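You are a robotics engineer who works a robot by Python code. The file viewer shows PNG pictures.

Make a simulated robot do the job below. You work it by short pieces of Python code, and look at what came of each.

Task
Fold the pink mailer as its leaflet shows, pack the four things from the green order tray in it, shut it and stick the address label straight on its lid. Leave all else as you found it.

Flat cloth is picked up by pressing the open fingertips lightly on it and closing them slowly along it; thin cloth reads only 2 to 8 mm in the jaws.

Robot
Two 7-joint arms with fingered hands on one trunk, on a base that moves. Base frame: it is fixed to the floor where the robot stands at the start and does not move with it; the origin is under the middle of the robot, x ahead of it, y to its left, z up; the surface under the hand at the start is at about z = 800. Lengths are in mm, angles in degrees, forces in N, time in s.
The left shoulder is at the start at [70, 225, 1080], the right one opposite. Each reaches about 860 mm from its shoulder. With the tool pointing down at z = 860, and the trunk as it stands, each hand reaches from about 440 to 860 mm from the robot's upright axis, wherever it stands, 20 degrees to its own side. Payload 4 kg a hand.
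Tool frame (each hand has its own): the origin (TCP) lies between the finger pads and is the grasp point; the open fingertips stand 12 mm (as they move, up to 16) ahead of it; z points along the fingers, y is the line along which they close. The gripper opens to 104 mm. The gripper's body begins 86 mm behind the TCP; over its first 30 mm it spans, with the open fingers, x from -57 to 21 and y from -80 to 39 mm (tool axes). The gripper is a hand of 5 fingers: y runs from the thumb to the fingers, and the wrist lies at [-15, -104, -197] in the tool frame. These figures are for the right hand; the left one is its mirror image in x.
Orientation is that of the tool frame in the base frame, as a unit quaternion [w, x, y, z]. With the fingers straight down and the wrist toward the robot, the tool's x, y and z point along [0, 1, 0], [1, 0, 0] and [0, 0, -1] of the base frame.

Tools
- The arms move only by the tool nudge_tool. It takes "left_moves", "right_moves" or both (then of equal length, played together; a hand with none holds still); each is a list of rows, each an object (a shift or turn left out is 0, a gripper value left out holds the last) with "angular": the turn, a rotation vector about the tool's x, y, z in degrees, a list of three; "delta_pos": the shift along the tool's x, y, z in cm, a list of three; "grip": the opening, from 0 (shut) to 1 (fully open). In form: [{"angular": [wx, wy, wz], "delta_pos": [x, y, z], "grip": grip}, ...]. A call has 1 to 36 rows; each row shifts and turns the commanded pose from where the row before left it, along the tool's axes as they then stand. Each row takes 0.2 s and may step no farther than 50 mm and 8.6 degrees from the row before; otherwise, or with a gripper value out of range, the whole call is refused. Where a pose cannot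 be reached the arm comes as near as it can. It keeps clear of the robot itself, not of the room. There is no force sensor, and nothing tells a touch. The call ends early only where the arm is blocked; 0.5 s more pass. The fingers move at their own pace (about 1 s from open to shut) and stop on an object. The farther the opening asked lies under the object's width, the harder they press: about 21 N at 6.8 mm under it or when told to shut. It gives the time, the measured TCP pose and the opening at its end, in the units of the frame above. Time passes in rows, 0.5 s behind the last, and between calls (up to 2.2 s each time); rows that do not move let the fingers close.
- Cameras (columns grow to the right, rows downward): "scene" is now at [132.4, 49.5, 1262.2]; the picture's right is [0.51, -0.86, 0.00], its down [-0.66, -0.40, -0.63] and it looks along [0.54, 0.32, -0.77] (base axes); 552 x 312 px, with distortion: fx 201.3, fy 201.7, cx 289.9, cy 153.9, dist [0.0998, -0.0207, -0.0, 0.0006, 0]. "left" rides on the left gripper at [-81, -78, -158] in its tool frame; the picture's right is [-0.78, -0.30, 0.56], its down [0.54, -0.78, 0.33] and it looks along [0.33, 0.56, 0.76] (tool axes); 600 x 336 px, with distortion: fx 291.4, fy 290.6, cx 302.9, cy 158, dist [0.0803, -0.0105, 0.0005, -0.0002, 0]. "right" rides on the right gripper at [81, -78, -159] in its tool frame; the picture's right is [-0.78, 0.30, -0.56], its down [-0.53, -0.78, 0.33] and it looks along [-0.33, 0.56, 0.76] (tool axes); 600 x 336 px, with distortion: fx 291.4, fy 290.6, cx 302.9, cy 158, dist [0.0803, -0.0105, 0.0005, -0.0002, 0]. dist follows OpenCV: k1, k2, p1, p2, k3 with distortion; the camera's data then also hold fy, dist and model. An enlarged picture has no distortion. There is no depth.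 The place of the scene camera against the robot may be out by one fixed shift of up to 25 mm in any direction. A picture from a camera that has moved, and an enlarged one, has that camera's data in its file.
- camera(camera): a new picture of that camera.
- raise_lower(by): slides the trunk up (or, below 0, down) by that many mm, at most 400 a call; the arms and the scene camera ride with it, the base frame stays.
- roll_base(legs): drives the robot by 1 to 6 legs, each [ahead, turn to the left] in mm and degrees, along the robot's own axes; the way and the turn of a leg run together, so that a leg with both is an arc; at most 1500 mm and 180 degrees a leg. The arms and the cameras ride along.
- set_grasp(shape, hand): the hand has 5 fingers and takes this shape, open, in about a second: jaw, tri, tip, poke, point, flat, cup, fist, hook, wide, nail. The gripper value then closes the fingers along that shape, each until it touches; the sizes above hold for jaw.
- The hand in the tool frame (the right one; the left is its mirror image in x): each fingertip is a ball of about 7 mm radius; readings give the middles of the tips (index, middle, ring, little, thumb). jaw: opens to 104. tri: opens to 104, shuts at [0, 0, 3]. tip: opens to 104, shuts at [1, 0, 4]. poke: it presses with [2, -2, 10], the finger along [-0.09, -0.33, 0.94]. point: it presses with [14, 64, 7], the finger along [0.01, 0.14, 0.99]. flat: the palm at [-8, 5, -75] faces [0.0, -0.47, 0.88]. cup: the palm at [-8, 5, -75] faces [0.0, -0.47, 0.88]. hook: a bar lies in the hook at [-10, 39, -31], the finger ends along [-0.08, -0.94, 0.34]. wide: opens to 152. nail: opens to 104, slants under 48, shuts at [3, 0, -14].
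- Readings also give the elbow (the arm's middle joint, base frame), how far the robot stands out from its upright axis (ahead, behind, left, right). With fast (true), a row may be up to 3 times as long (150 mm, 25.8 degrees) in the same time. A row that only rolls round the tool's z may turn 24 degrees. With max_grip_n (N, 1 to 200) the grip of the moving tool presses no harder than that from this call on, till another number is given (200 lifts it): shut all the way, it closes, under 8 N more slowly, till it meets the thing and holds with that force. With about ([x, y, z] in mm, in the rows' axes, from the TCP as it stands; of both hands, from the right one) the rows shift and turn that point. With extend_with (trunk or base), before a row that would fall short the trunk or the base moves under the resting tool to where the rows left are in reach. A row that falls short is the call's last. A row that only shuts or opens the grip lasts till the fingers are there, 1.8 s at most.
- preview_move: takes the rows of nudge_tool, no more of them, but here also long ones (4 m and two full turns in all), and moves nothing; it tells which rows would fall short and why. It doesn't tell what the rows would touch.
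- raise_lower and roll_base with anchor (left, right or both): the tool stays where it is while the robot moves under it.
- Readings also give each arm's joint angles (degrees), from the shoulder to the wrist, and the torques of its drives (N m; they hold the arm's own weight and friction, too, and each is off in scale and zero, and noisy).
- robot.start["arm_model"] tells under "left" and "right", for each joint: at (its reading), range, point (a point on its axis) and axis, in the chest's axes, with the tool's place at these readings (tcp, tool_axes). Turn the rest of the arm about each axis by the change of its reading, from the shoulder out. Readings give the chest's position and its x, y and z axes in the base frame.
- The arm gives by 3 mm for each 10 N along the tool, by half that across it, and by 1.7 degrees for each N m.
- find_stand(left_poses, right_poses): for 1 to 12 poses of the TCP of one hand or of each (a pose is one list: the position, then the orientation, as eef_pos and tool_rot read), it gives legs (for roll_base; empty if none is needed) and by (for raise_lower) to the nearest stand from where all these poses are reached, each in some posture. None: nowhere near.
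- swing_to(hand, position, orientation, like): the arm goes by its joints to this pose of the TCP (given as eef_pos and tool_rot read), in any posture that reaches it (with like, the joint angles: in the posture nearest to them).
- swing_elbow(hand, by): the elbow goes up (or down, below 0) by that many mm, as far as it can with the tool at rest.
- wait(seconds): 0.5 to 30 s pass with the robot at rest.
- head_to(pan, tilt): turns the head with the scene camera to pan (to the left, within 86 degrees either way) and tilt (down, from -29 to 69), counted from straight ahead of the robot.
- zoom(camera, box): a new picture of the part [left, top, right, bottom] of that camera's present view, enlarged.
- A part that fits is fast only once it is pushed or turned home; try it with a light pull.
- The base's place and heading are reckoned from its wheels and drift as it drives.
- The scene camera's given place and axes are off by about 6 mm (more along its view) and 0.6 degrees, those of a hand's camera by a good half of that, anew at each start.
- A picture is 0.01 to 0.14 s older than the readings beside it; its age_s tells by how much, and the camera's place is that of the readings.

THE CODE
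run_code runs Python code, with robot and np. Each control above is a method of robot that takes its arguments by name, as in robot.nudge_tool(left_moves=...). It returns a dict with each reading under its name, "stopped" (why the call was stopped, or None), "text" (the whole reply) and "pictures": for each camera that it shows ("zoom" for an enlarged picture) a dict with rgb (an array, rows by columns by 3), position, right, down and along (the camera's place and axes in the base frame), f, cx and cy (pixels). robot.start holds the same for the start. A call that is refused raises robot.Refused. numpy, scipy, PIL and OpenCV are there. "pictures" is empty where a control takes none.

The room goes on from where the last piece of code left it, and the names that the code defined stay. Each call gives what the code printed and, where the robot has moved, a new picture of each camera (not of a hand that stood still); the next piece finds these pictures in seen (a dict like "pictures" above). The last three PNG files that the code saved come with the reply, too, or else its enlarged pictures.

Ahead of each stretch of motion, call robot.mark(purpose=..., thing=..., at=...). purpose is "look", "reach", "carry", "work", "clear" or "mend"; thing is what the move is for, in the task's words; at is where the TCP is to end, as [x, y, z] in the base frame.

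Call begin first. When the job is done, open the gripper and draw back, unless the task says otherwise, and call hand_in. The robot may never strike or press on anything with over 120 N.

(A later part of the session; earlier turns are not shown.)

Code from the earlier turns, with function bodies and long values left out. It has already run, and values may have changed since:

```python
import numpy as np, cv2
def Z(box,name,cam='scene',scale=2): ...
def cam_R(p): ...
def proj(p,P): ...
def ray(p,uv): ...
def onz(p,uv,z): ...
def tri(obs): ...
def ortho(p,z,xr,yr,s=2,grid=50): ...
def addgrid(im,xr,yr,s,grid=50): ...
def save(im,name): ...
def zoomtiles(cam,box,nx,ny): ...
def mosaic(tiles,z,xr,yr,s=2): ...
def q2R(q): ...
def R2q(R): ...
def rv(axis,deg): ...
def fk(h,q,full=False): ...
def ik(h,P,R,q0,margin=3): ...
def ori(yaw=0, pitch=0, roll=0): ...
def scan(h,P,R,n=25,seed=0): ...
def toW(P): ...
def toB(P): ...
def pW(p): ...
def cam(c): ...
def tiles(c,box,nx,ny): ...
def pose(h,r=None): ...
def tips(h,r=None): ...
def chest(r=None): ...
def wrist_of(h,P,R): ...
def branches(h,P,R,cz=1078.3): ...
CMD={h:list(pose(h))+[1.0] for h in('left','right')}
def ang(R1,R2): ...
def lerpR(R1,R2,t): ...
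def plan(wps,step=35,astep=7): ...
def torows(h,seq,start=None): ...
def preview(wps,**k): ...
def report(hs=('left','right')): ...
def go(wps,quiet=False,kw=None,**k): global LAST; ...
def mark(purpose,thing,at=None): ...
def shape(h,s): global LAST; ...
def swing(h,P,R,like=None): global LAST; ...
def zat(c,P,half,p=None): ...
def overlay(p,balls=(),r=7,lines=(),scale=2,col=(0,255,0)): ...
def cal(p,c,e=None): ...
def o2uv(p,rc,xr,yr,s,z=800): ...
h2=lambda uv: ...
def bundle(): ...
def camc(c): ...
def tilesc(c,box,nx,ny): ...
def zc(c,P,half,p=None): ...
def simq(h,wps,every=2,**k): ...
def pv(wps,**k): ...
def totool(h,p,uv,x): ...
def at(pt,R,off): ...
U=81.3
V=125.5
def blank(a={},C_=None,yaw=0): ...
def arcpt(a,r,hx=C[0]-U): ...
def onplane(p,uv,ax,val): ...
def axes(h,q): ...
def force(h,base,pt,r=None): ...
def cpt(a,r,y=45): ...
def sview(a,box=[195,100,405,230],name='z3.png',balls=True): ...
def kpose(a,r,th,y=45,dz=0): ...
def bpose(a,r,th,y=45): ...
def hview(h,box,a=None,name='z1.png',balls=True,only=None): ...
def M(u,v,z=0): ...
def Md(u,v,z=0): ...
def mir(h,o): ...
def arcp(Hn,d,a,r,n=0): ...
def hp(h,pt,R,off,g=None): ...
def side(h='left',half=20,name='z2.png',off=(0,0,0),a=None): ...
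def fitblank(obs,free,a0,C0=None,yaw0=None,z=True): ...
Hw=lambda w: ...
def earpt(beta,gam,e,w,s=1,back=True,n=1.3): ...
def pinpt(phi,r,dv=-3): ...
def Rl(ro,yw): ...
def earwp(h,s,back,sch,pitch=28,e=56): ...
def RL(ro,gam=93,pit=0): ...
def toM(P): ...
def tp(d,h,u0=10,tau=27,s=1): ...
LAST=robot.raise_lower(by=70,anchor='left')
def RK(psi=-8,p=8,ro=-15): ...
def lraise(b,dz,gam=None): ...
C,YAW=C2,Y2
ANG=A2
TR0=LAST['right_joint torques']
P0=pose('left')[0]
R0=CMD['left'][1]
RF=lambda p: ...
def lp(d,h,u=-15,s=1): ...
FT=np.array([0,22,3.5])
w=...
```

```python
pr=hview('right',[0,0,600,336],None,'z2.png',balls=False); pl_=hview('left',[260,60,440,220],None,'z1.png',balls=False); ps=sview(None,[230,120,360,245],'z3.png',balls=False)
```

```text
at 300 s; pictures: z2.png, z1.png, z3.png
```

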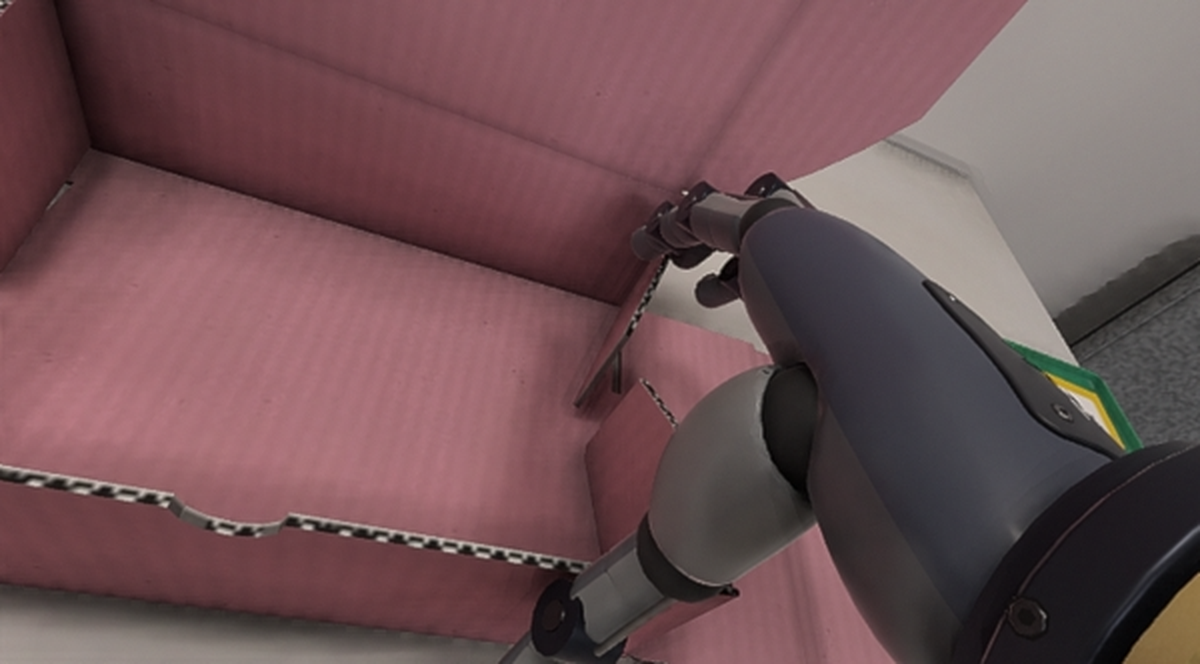

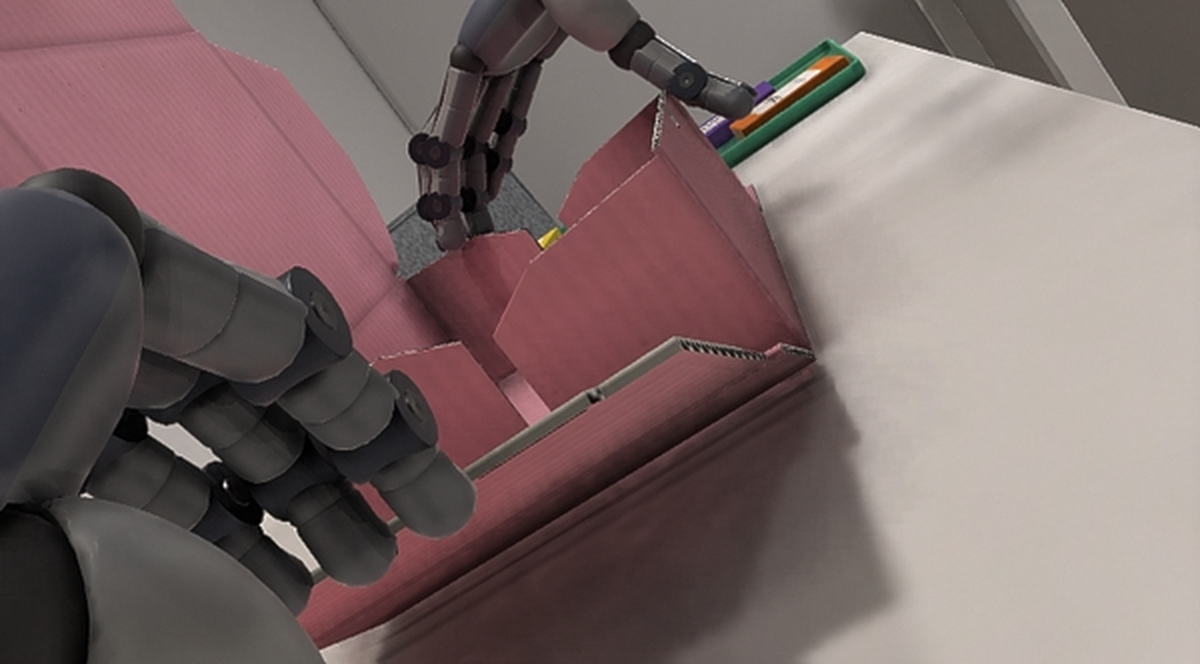

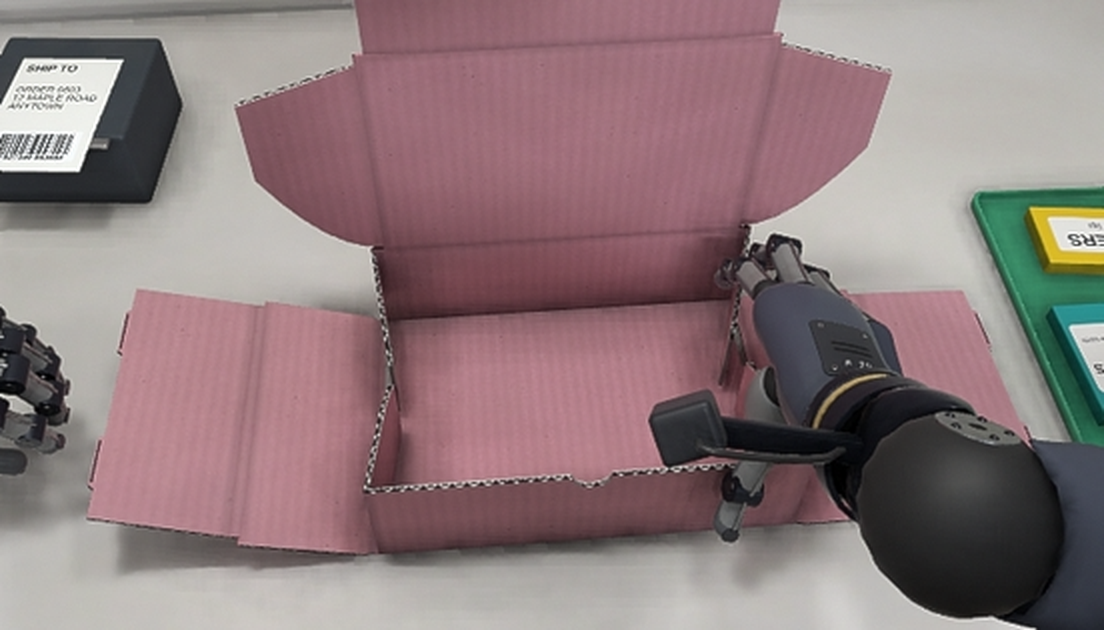

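```python
prz=hview('right',[280,100,380,170],None,'z4.png'); hview('left',[295,70,345,115],None,'z5.png');
```

```text
at 300 s; pictures: z4.png, z5.png
```

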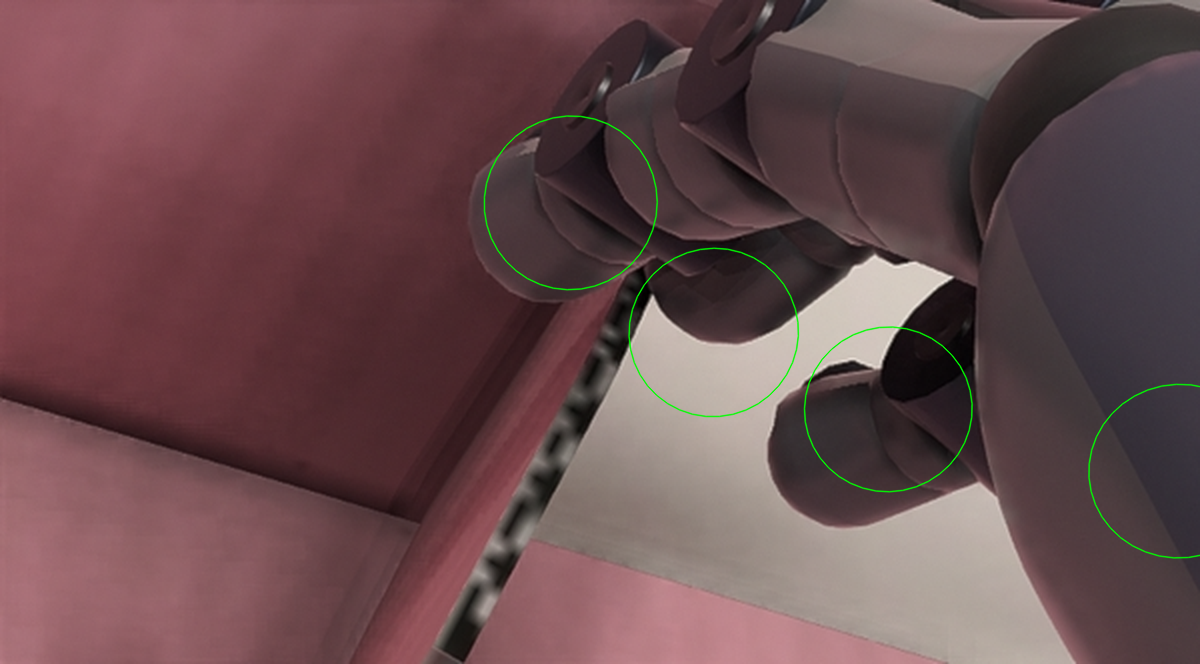

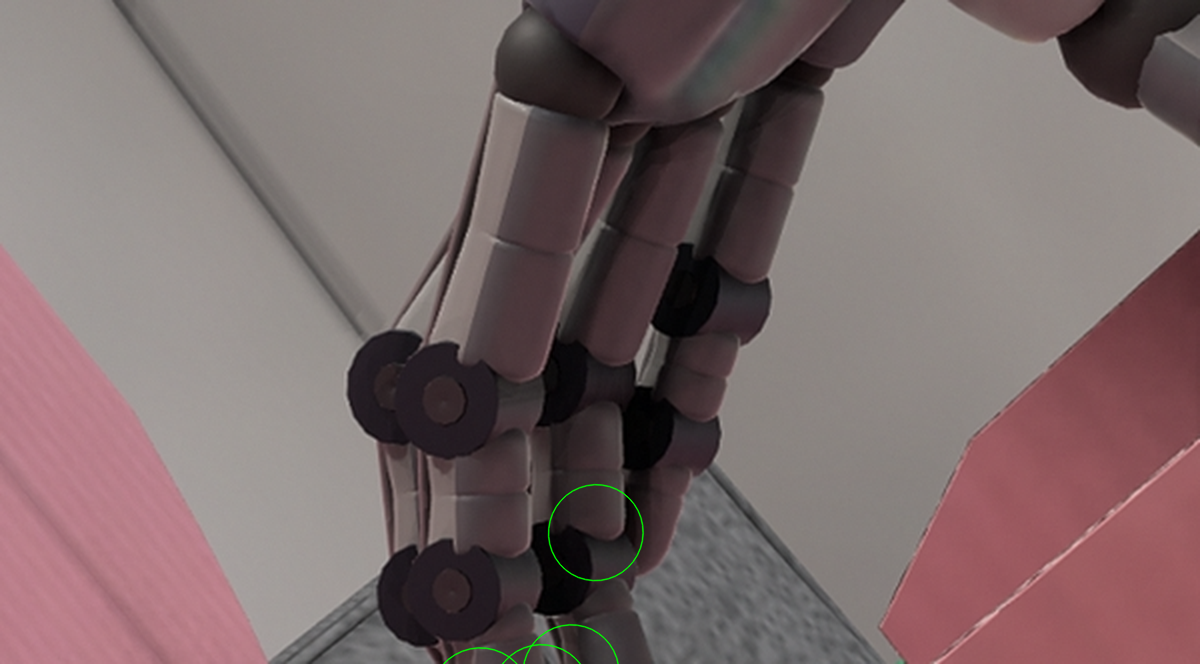

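```python
LAST=robot.wait(seconds=1.0)
report(); print(LAST['right_fingertips']); print(force('right',TR0,tips('right')[1]))
prz=hview('right',[280,100,380,170],None,'z4.png'); pl_=hview('left',[260,60,440,220],None,'z1.png',balls=False); pr=hview('right',[0,0,600,336],None,'z2.png',balls=False);  ps=cal(pW(robot.zoom(camera='scene',box=[230,120,360,245])['pictures']['zoom']),'scene')
```

```text
left P [496.8 283.7 856.6] err [-1.   1.2 -0.7] rot err [-0.3 -0.3  0.2] w 30.1 q [  11.4   55.5  -27.6   75.   144.2  -80.2 -108.8]
right P [ 527.  -123.2  863. ] err [0.3 1.3 3.3] rot err [-0.3 -1.6 -0.2] w 140.4 q [ 35.8  49.7 -74.2 129.3  -0.5 -72.8  94.8]
t 301.1 chest [  76.8    0.2 1222.2] stopped None
[[5.6, 69.8, -5.1], [-10.0, 77.4, -8.1], [-28.1, 69.4, -4.7], [-44.0, 66.1, -27.0], [0.3, -76.9, -8.7]]
(array([ 2.7, -0.6, -6.6]), array([ 0.3, -0. , -0.1,  0. ,  0. , -0. , -0.1]))
at 301 s; pictures: scene, z4.png, z1.png, z2.png
```

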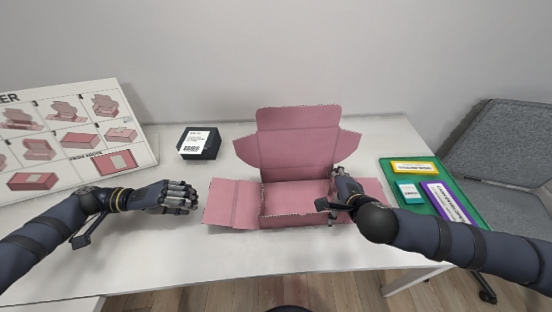

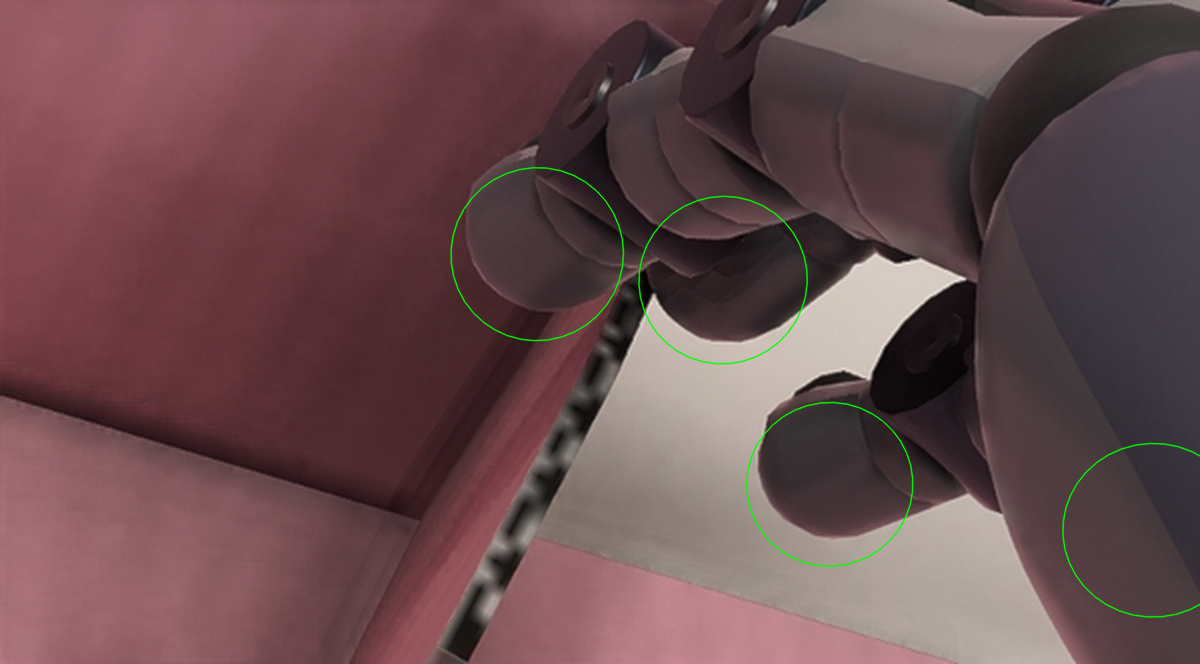

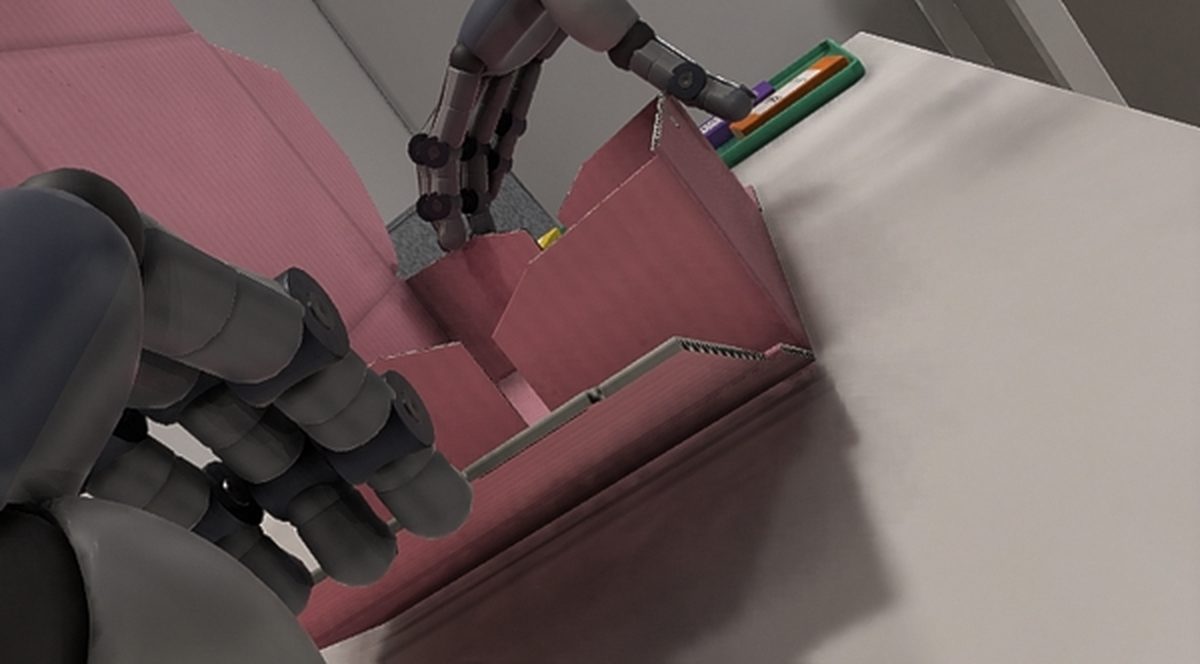

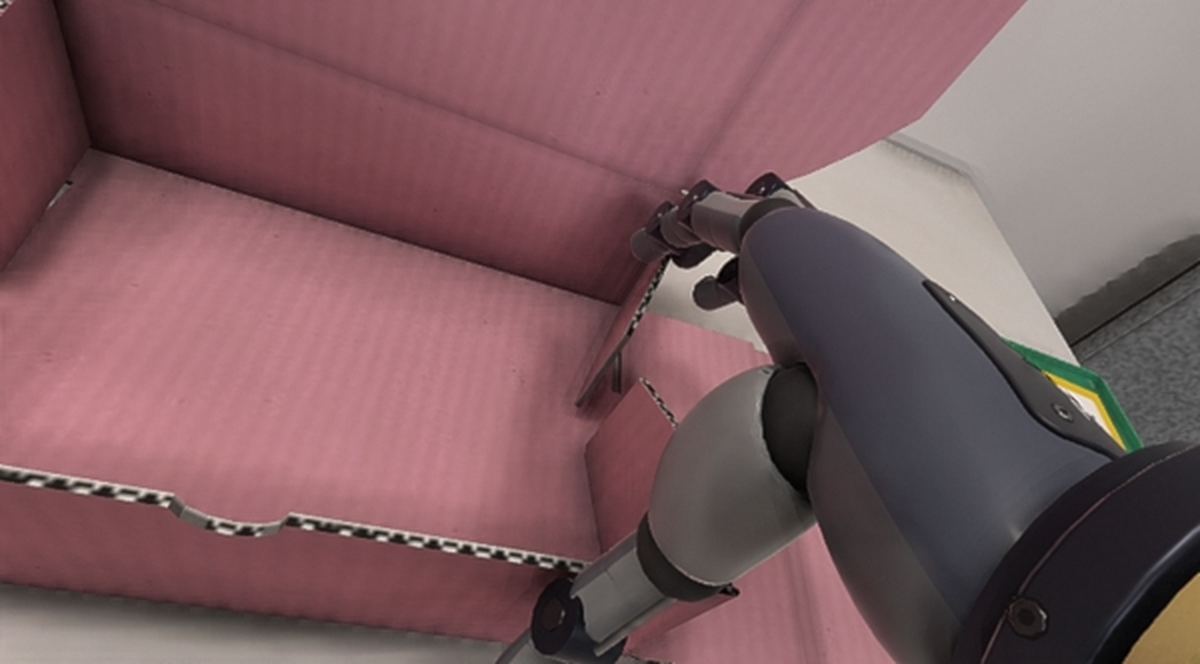

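```python
obs=[(pr,(91,149),'base',(U-1,121,0)),(pr,(620,304),'base',(U-1,-121,0)),(pr,(578,405),'eBR',(U+4,-200,-1.3)),(pr,(289,519),'F',(-U-78.3,-10.5,-1.3)),(pr,(172,499),'F',(-U-78.3,10.5,-1.3)),
 (pr,(737,592),'F',(-U-78.3,-123,-1.3)),(pr,(645,382),'eFR',(-U-60,-200,-1.3)),(pr,(617,394),'base',(26.5,-119.3,0)),(pr,(920,120),'wR',(U+78+69,-183.5,0)),(pr,(683,192),'B',(U+78,-117,0)),
 (pl_,(678,338),'IL',(-76,287,0)),(pl_,(813,356),'SL',(-83,127,-1.3)),(pl_,(655,150),'F',(-U-78.3,123,-1.3)),(pl_,(493,334),'eFL',(-U-60,200,-1.3)),(pl_,(460,342),'eBL',(U+60,200,-1.3)),(pl_,(197,31),'lid',(U+78+159,-115,0)),(pl_,(278,69),'wR',(U+78+128,-183.5,0)),(pl_,(663,95),'F',(-U-78.3,-123,-1.3)),
 (ps,(365,490),'F',(-U-78.3,123,-1.3)),(ps,(373,249),'B',(U+78,122.5,-1.3)),(ps,(748,225),'B',(U+78,-122.5,-1.3)),(ps,(88,519),'IL',(-76,287,0)),(ps,(136,290),'IL',(76,287,0)),(ps,(966,291),'IR',(76,-287,0)),(ps,(235,106),'wL',(U+78+128,183.5,0)),(ps,(891,72),'wR',(U+78+128,-183.5,0)),(ps,(392,321),'base',(U-1,121,0))]
C2,Y2,A2=fitblank(obs,['F','B','eBR','eFR','eFL','eBL','SL','lid','tip','upL'],dict(ANG,PL=0,IL=0))
C,YAW=C2,Y2; ANG=A2
print(np.array([toM(t) for t in tips('right')]))
blank(ANG,C,YAW)
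for e in (52,40,30): print(e,toM((blank.T['eBR']@np.array([U+73.5,-122.5-e,-1.3,1]))[:3]))
print('flap edge',toM((blank.T['IL']@np.array([0,287,-1.3,1]))[:3])-[0,V,0])
print(np.array([toM(t) for t in tips('left')])-[0,V,0])
hview('right',[0,0,600,336],ANG,'z2.png'); hview('left',[150,40,520,320],ANG,'z1.png'); sview(ANG,[130,120,370,255],'z3.png');
```

```text
C [547.5 -35.6] yaw 4.44 {'F': 92.6, 'B': 87.8, 'eBR': 110.0, 'eFR': 102.3, 'eFL': 104.1, 'eBL': 101.5, 'SL': 22.2, 'lid': 1.4, 'tip': -0.2, 'upL': 0.1} res 4.729428527064098
[[  39.3  -97.    79.9]
 [  43.2 -114.2   80.2]
 [  33.2 -128.9   70.9]
 [  22.1 -148.    87.3]
 [-102.9  -70.2   54.5]]
52 [  34.6 -106.1   75.2]
40 [  45.9 -110.2   74.8]
30 [  55.2 -113.6   74.5]
flap edge [ -0.2 149.9  60.2]
[[-31.5 178.5  66.9]
 [-14.6 177.4  66.9]
 [  1.5 180.7  69.4]
 [ 16.1 188.   81.1]
 [-26.1 210.8  36. ]]
at 301 s; pictures: z2.png, z1.png, z3.png
```

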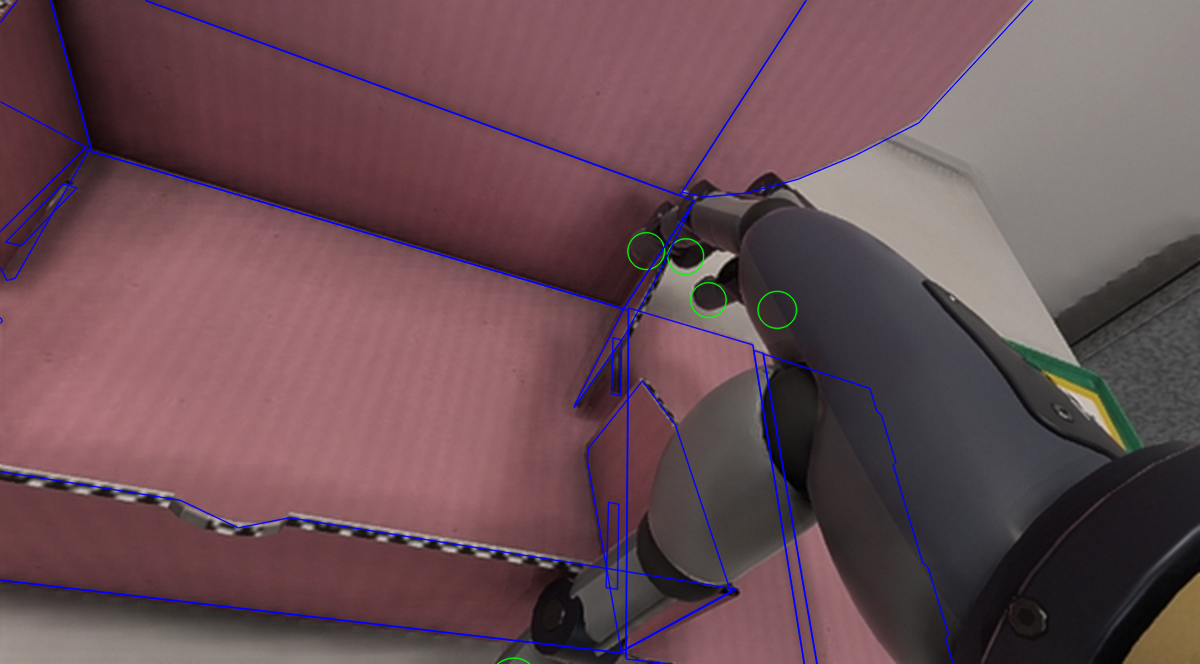

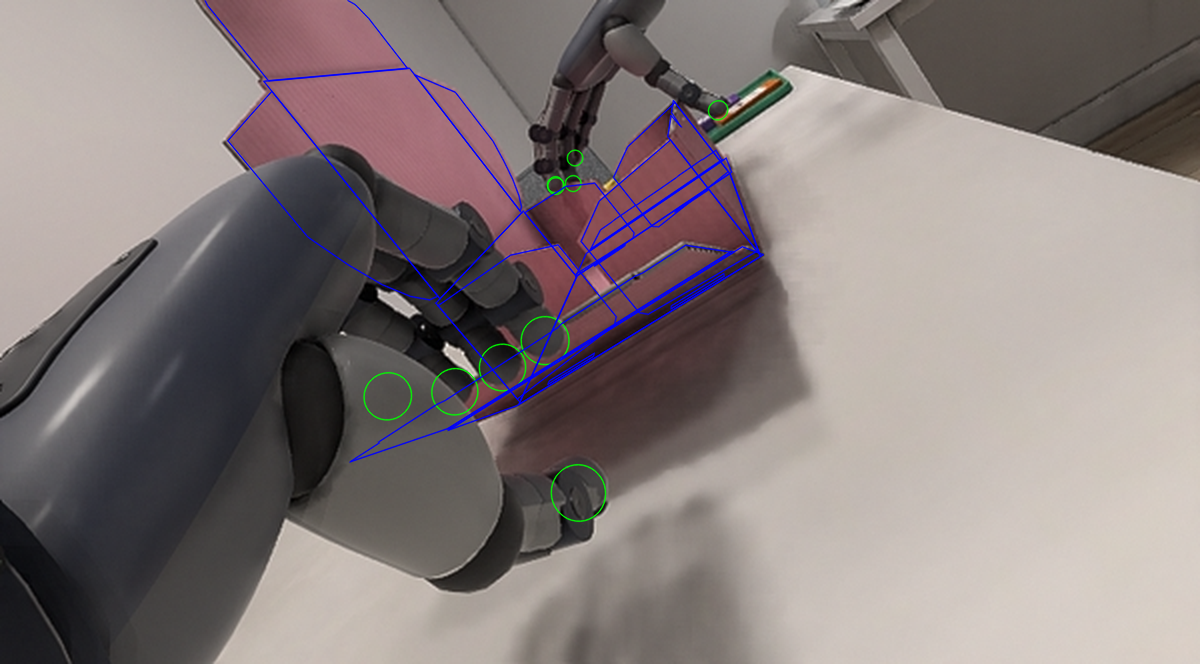

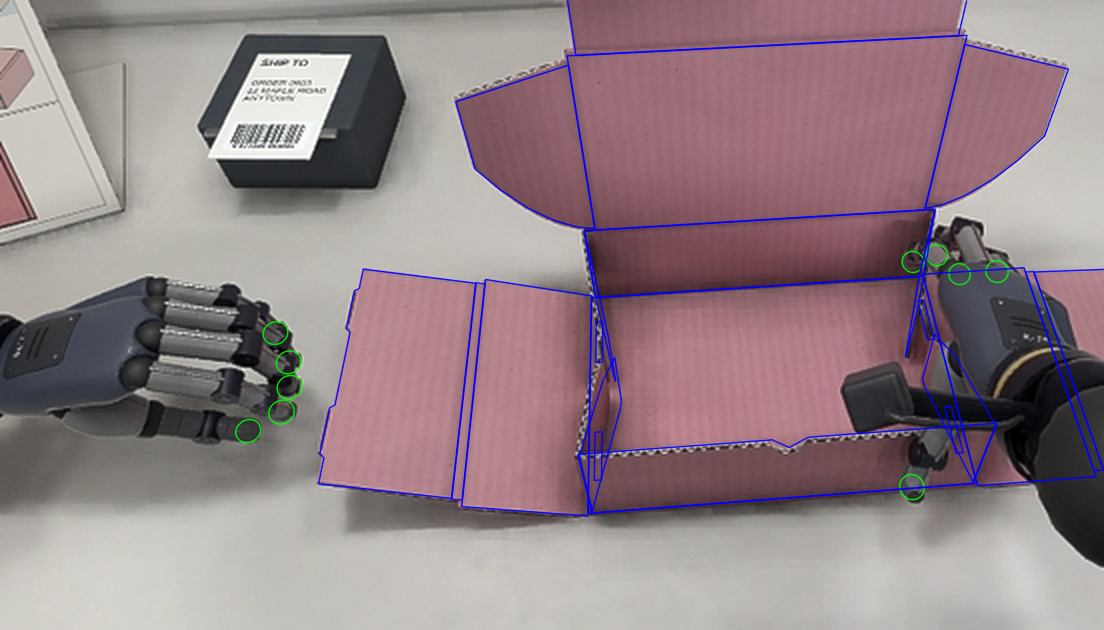

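```python
MID=np.array([-10,75,-7.]); Pm=CMD['right'][0]+CMD['right'][1]@MID
RKh3=RK(-11,6.5,-15)
FT=np.array([3,22.5,4.3])
def LF(d,h,p,u=-10,g=None): return hp('left',lp(d,h,u),RF(p),FT,g)
w=[dict(left=LF(166,55,45,-13),right=(at(Pm,RKh3,MID),RKh3,None),n=3),dict(left=LF(150,56,45,-12),step=10),
   dict(left=LF(128,76,47),step=16),dict(left=LF(102,96,50),step=16),dict(left=LF(72,110,53),step=16)]
mark('work','pink mailer: left side wall up',w[-1]['left'][0])
go(w)
print(LAST['right_fingertips']); print(np.array([toM(t) for t in tips('right')])); print(force('right',TR0,tips('right')[1]))
ANG.update(F=89,SL=55,PL=9,IL=8,tip=0,upL=0)
pr=hview('right',[0,0,600,336],ANG,'z2.png'); pl_=hview('left',[150,40,520,320],ANG,'z1.png'); ps=sview(ANG,[160,120,380,245],'z3.png')
```

```text
left P [518.9 179.  897.5] err [0.9 1.8 0.5] rot err [-0.4 -0.4  0.3] w 30.0 q [  13.8   47.9  -28.7   84.9  143.9  -70.6 -102.4]
right P [ 527.4 -124.7  863.4] err [ 1.5 -0.  -0. ] rot err [-0.1 -0.2 -0.3] w 140.2 q [ 37.6  50.1 -73.  129.3   6.7 -73.1  93.1]
t 304.7 chest [  78.8    0.7 1221.6] stopped None
[[6.2, 75.1, -9.0], [-11.6, 77.3, -7.4], [-28.9, 75.7, -11.3], [-44.0, 72.3, -31.4], [0.3, -76.9, -8.7]]
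[[  45.4 -100.2   79.8]
 [  44.4 -117.2   73.9]
 [  39.  -134.1   73. ]
 [  29.5 -152.3   88. ]
 [-102.8  -71.8   60.7]]
(array([-1.1, -0.6,  0.8]), array([0.6, 0.2, 0.2, 0. , 0.1, 0. , 0. ]))
at 305 s; pictures: scene, right, left, z2.png, z1.png, z3.png
```

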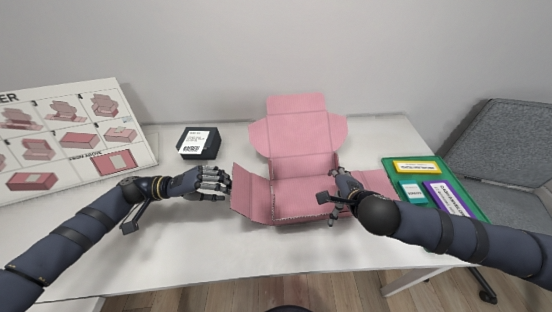

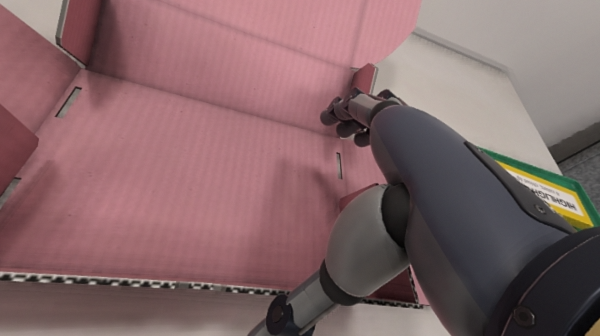

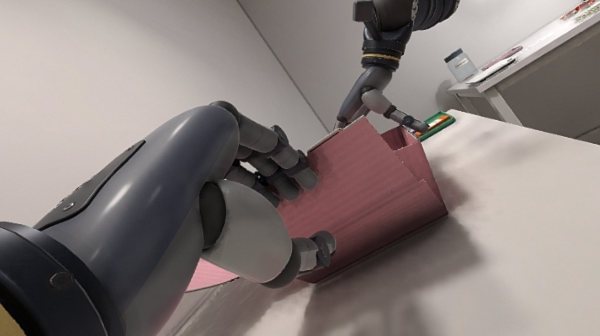

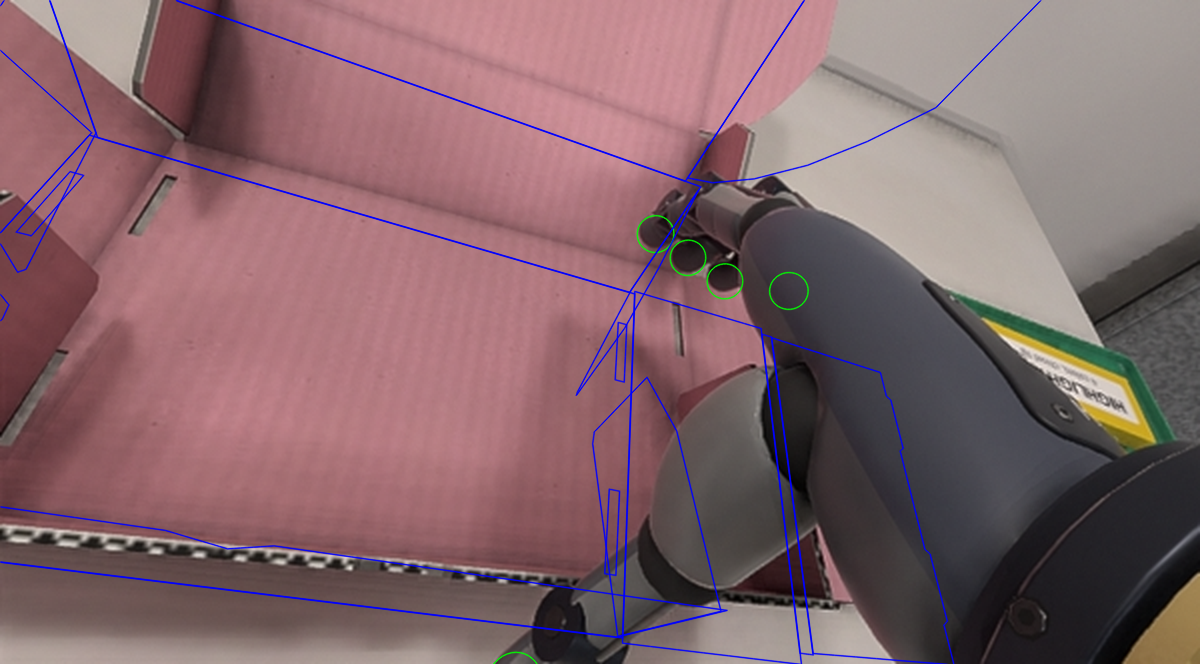

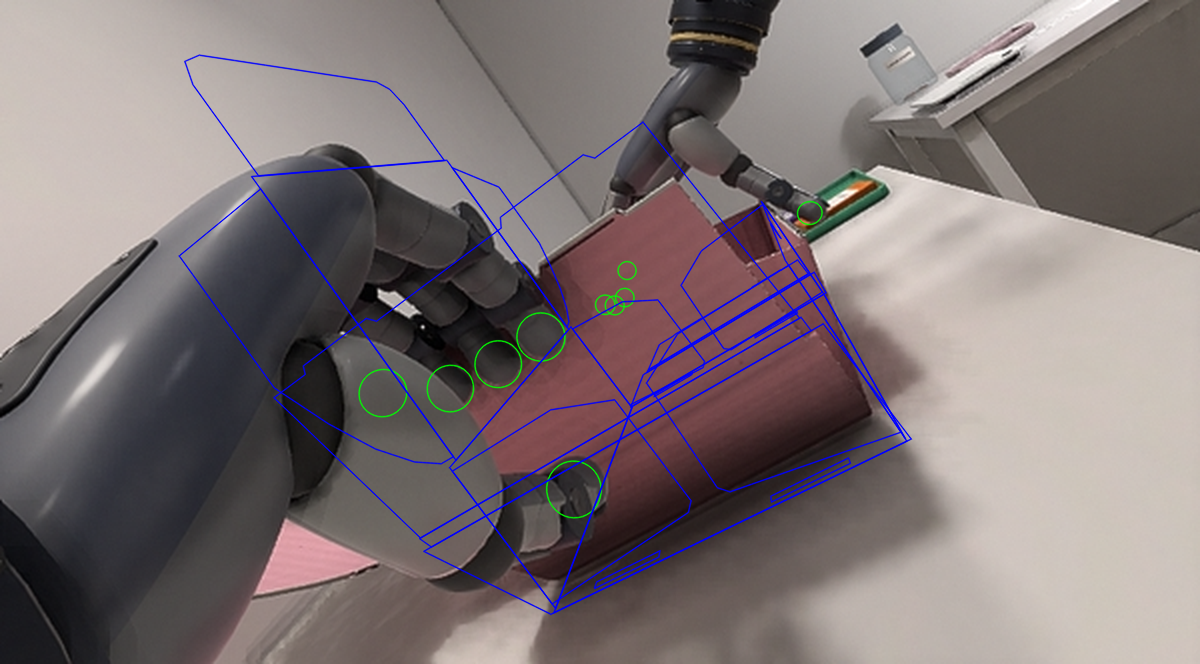

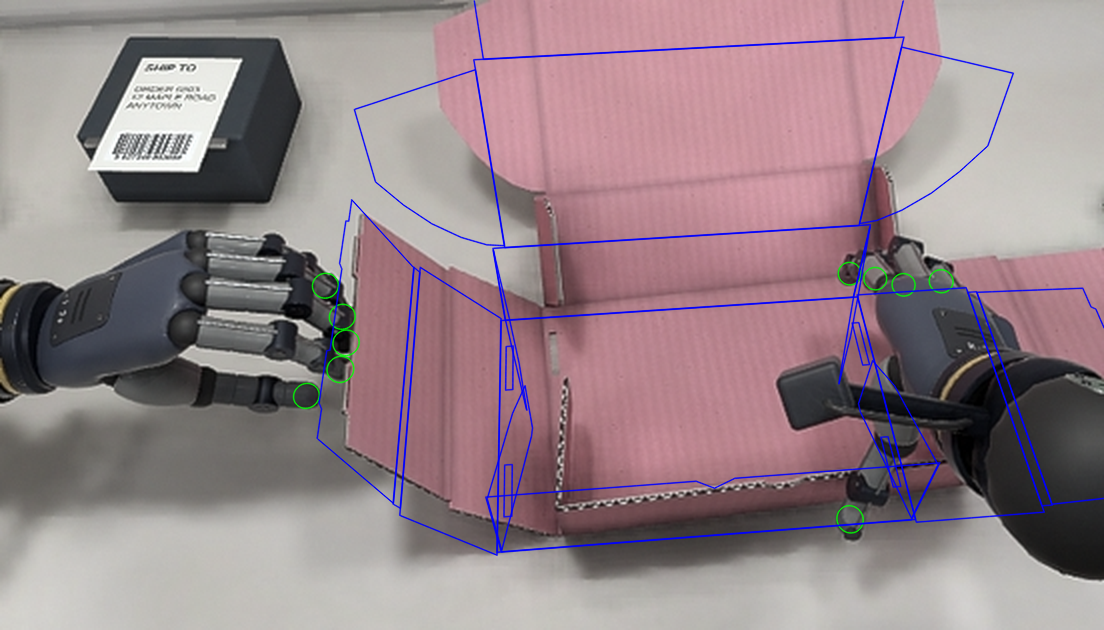

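```python
pr=hview('right',[0,0,600,336],None,'z2.png',balls=False); pl_=hview('left',[150,40,520,320],None,'z1.png',balls=False); ps=sview(None,[200,80,480,262],'z3.png',balls=False)
# tray's far-left corner earlier (t=281, box [200,100,400,250]) for comparison
```

```text
at 305 s; pictures: z2.png, z1.png, z3.png
```

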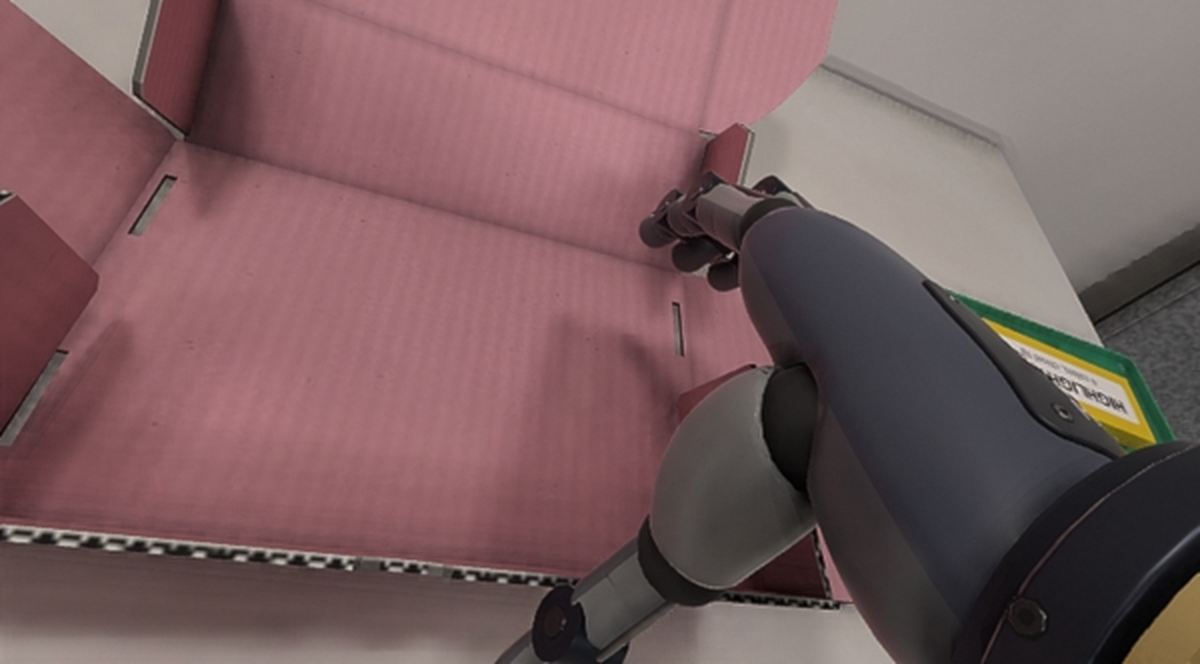

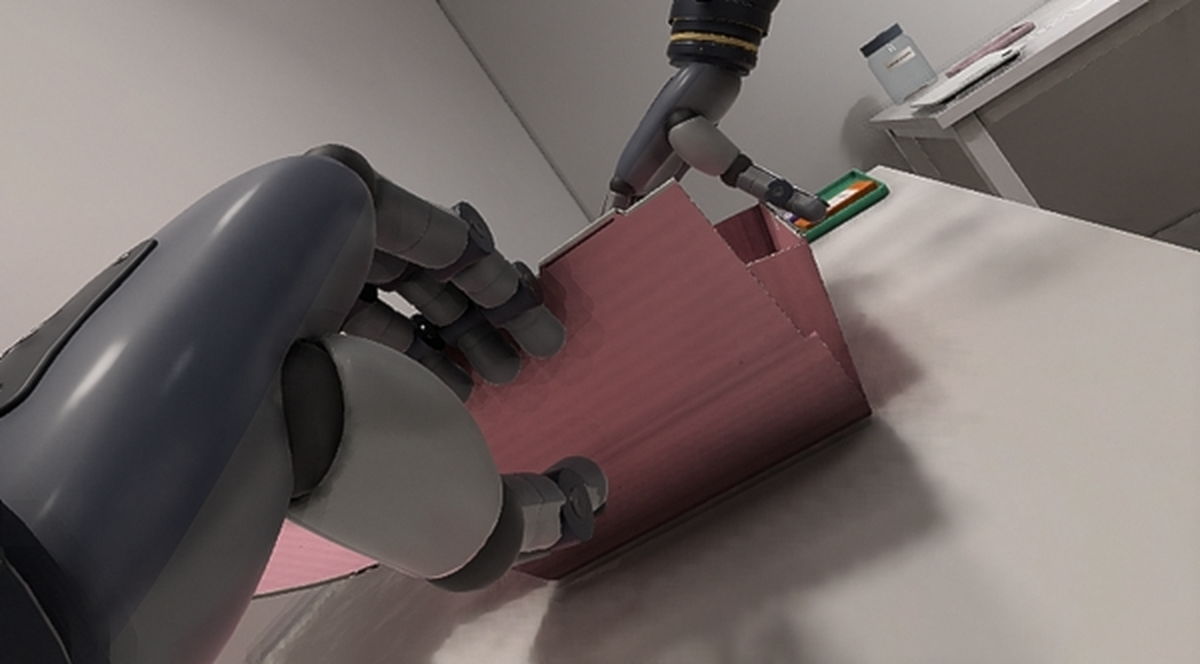

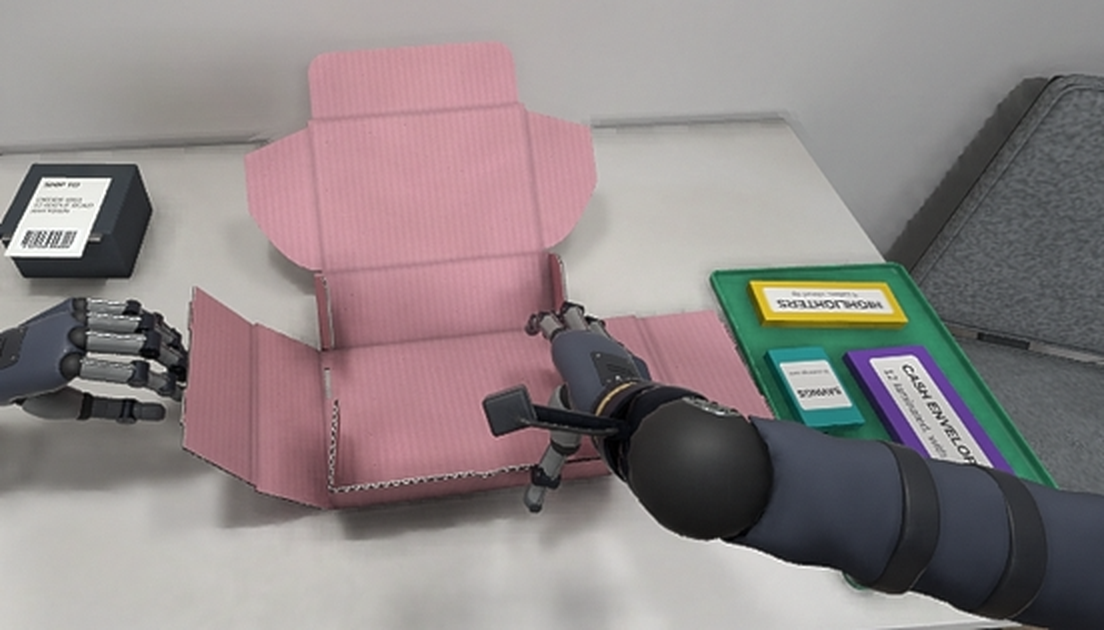

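```python
ps2=sview(None,[200,100,400,250],'z4.png',balls=False); ps3=sview(None,[360,145,440,205],'z5.png',balls=False)
```

```text
at 305 s; pictures: z4.png, z5.png
```

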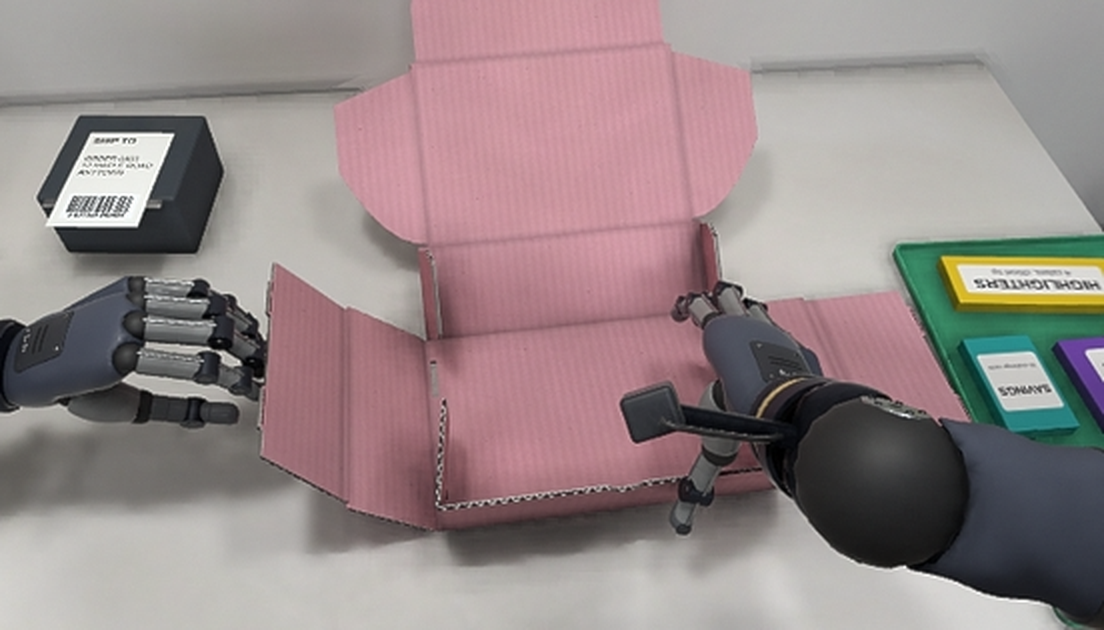

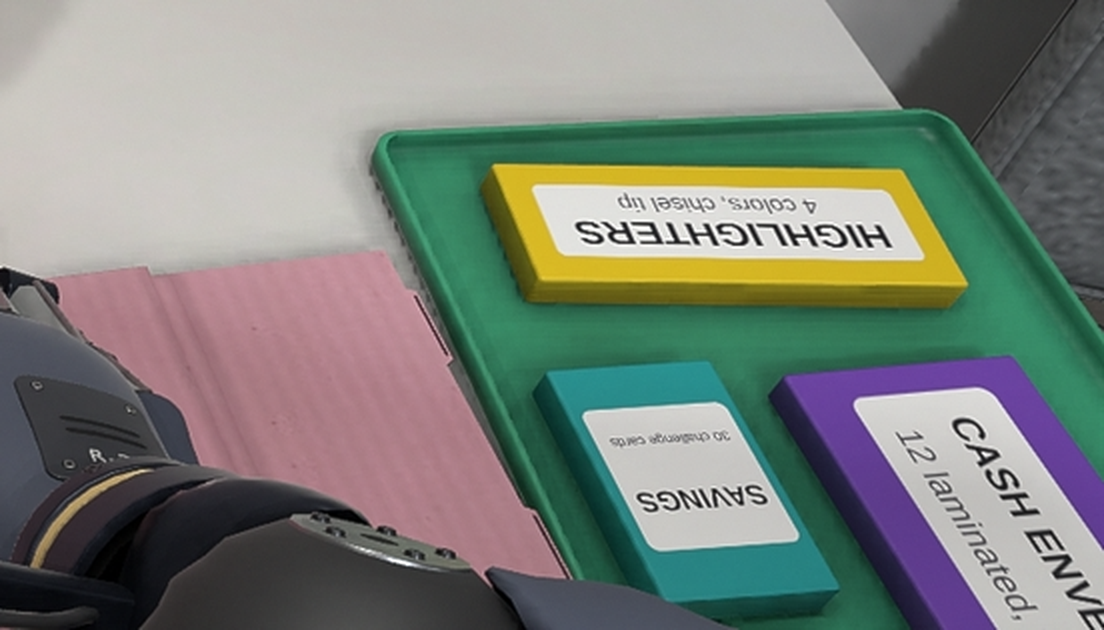

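```python
obs=[(pr,(163,175),'base',(60,121.7,0)),(pr,(139,236),'base',(26.5,117,0)),(pr,(69,351),'base',(-26.5,117,0)),(pr,(673,303),'base',(60,-117,0)),(pr,(685,356),'base',(26.5,-121.7,0)),
 (pr,(838,606),'F',(-U-78.3,-123,-1.3)),(pr,(700,131),'B',(U+78,-115,0)),(pr,(748,126),'eBR',(U+72.5,-175,-1.3)),(pr,(137,87),'eBL',(U+4,200,-1.3)),(pr,(98,277),'eFL',(-U-6,200,-1.3)),
 (pl_,(677,181),'IL',(-76,287,-1.3)),(pl_,(871,413),'SL',(-83,125.5,-2)),(pl_,(814,331),'SL',(-83,204.3,-2)),(pl_,(807,243),'F',(-U-78.3,123,-1.3)),
 (ps,(193,287),'IL',(76,287,0)),(ps,(183,447),'IL',(-76,287,0)),(ps,(720,309),'IR',(76,-287,0)),(ps,(330,489),'F',(-U-78.3,123,-1.3)),(ps,(245,157),'wL',(U+78+128,183.5,0)),(ps,(591,125),'wR',(U+78+128,-183.5,0)),(ps,(562,262),'eBR',(U+60,-200,-1.3))]
obs.pop(7)
C=C+[15,-28,0]
C2,Y2,A2=fitblank(obs,['F','B','eBR','eFL','eBL','SL','IL','lid'],dict(ANG,F=65,B=30,lid=-6,SL=45,PL=5,IL=5,eBR=102))
C,YAW=C2,Y2; ANG=A2
print(np.array([toM(t) for t in tips('right')])); print(np.array([toM(t) for t in tips('left')])-[0,V,0])
hview('right',[0,0,600,336],ANG,'z2.png'); sview(ANG,[200,80,480,262],'z3.png');
```

```text
C [566.1 -68.4] yaw 7.47 {'F': 76.7, 'B': 36.2, 'eBR': 101.1, 'eFL': 98.4, 'eBL': 98.8, 'SL': 46.4, 'IL': 4.5, 'lid': 1.1} res 8.941466798972293
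[[  25.9  -67.6   79.8]
 [  24.   -84.5   73.9]
 [  17.7 -101.1   73. ]
 [   7.3 -118.8   88. ]
 [-120.6  -31.4   60.7]]
[[-21.3 109.9 110.3]
 [ -4.6 107.8 110.4]
 [ 11.7 110.4 112.5]
 [ 26.8 118.5 123.2]
 [-14.1 137.2  75.1]]
at 305 s; pictures: z2.png, z3.png
```

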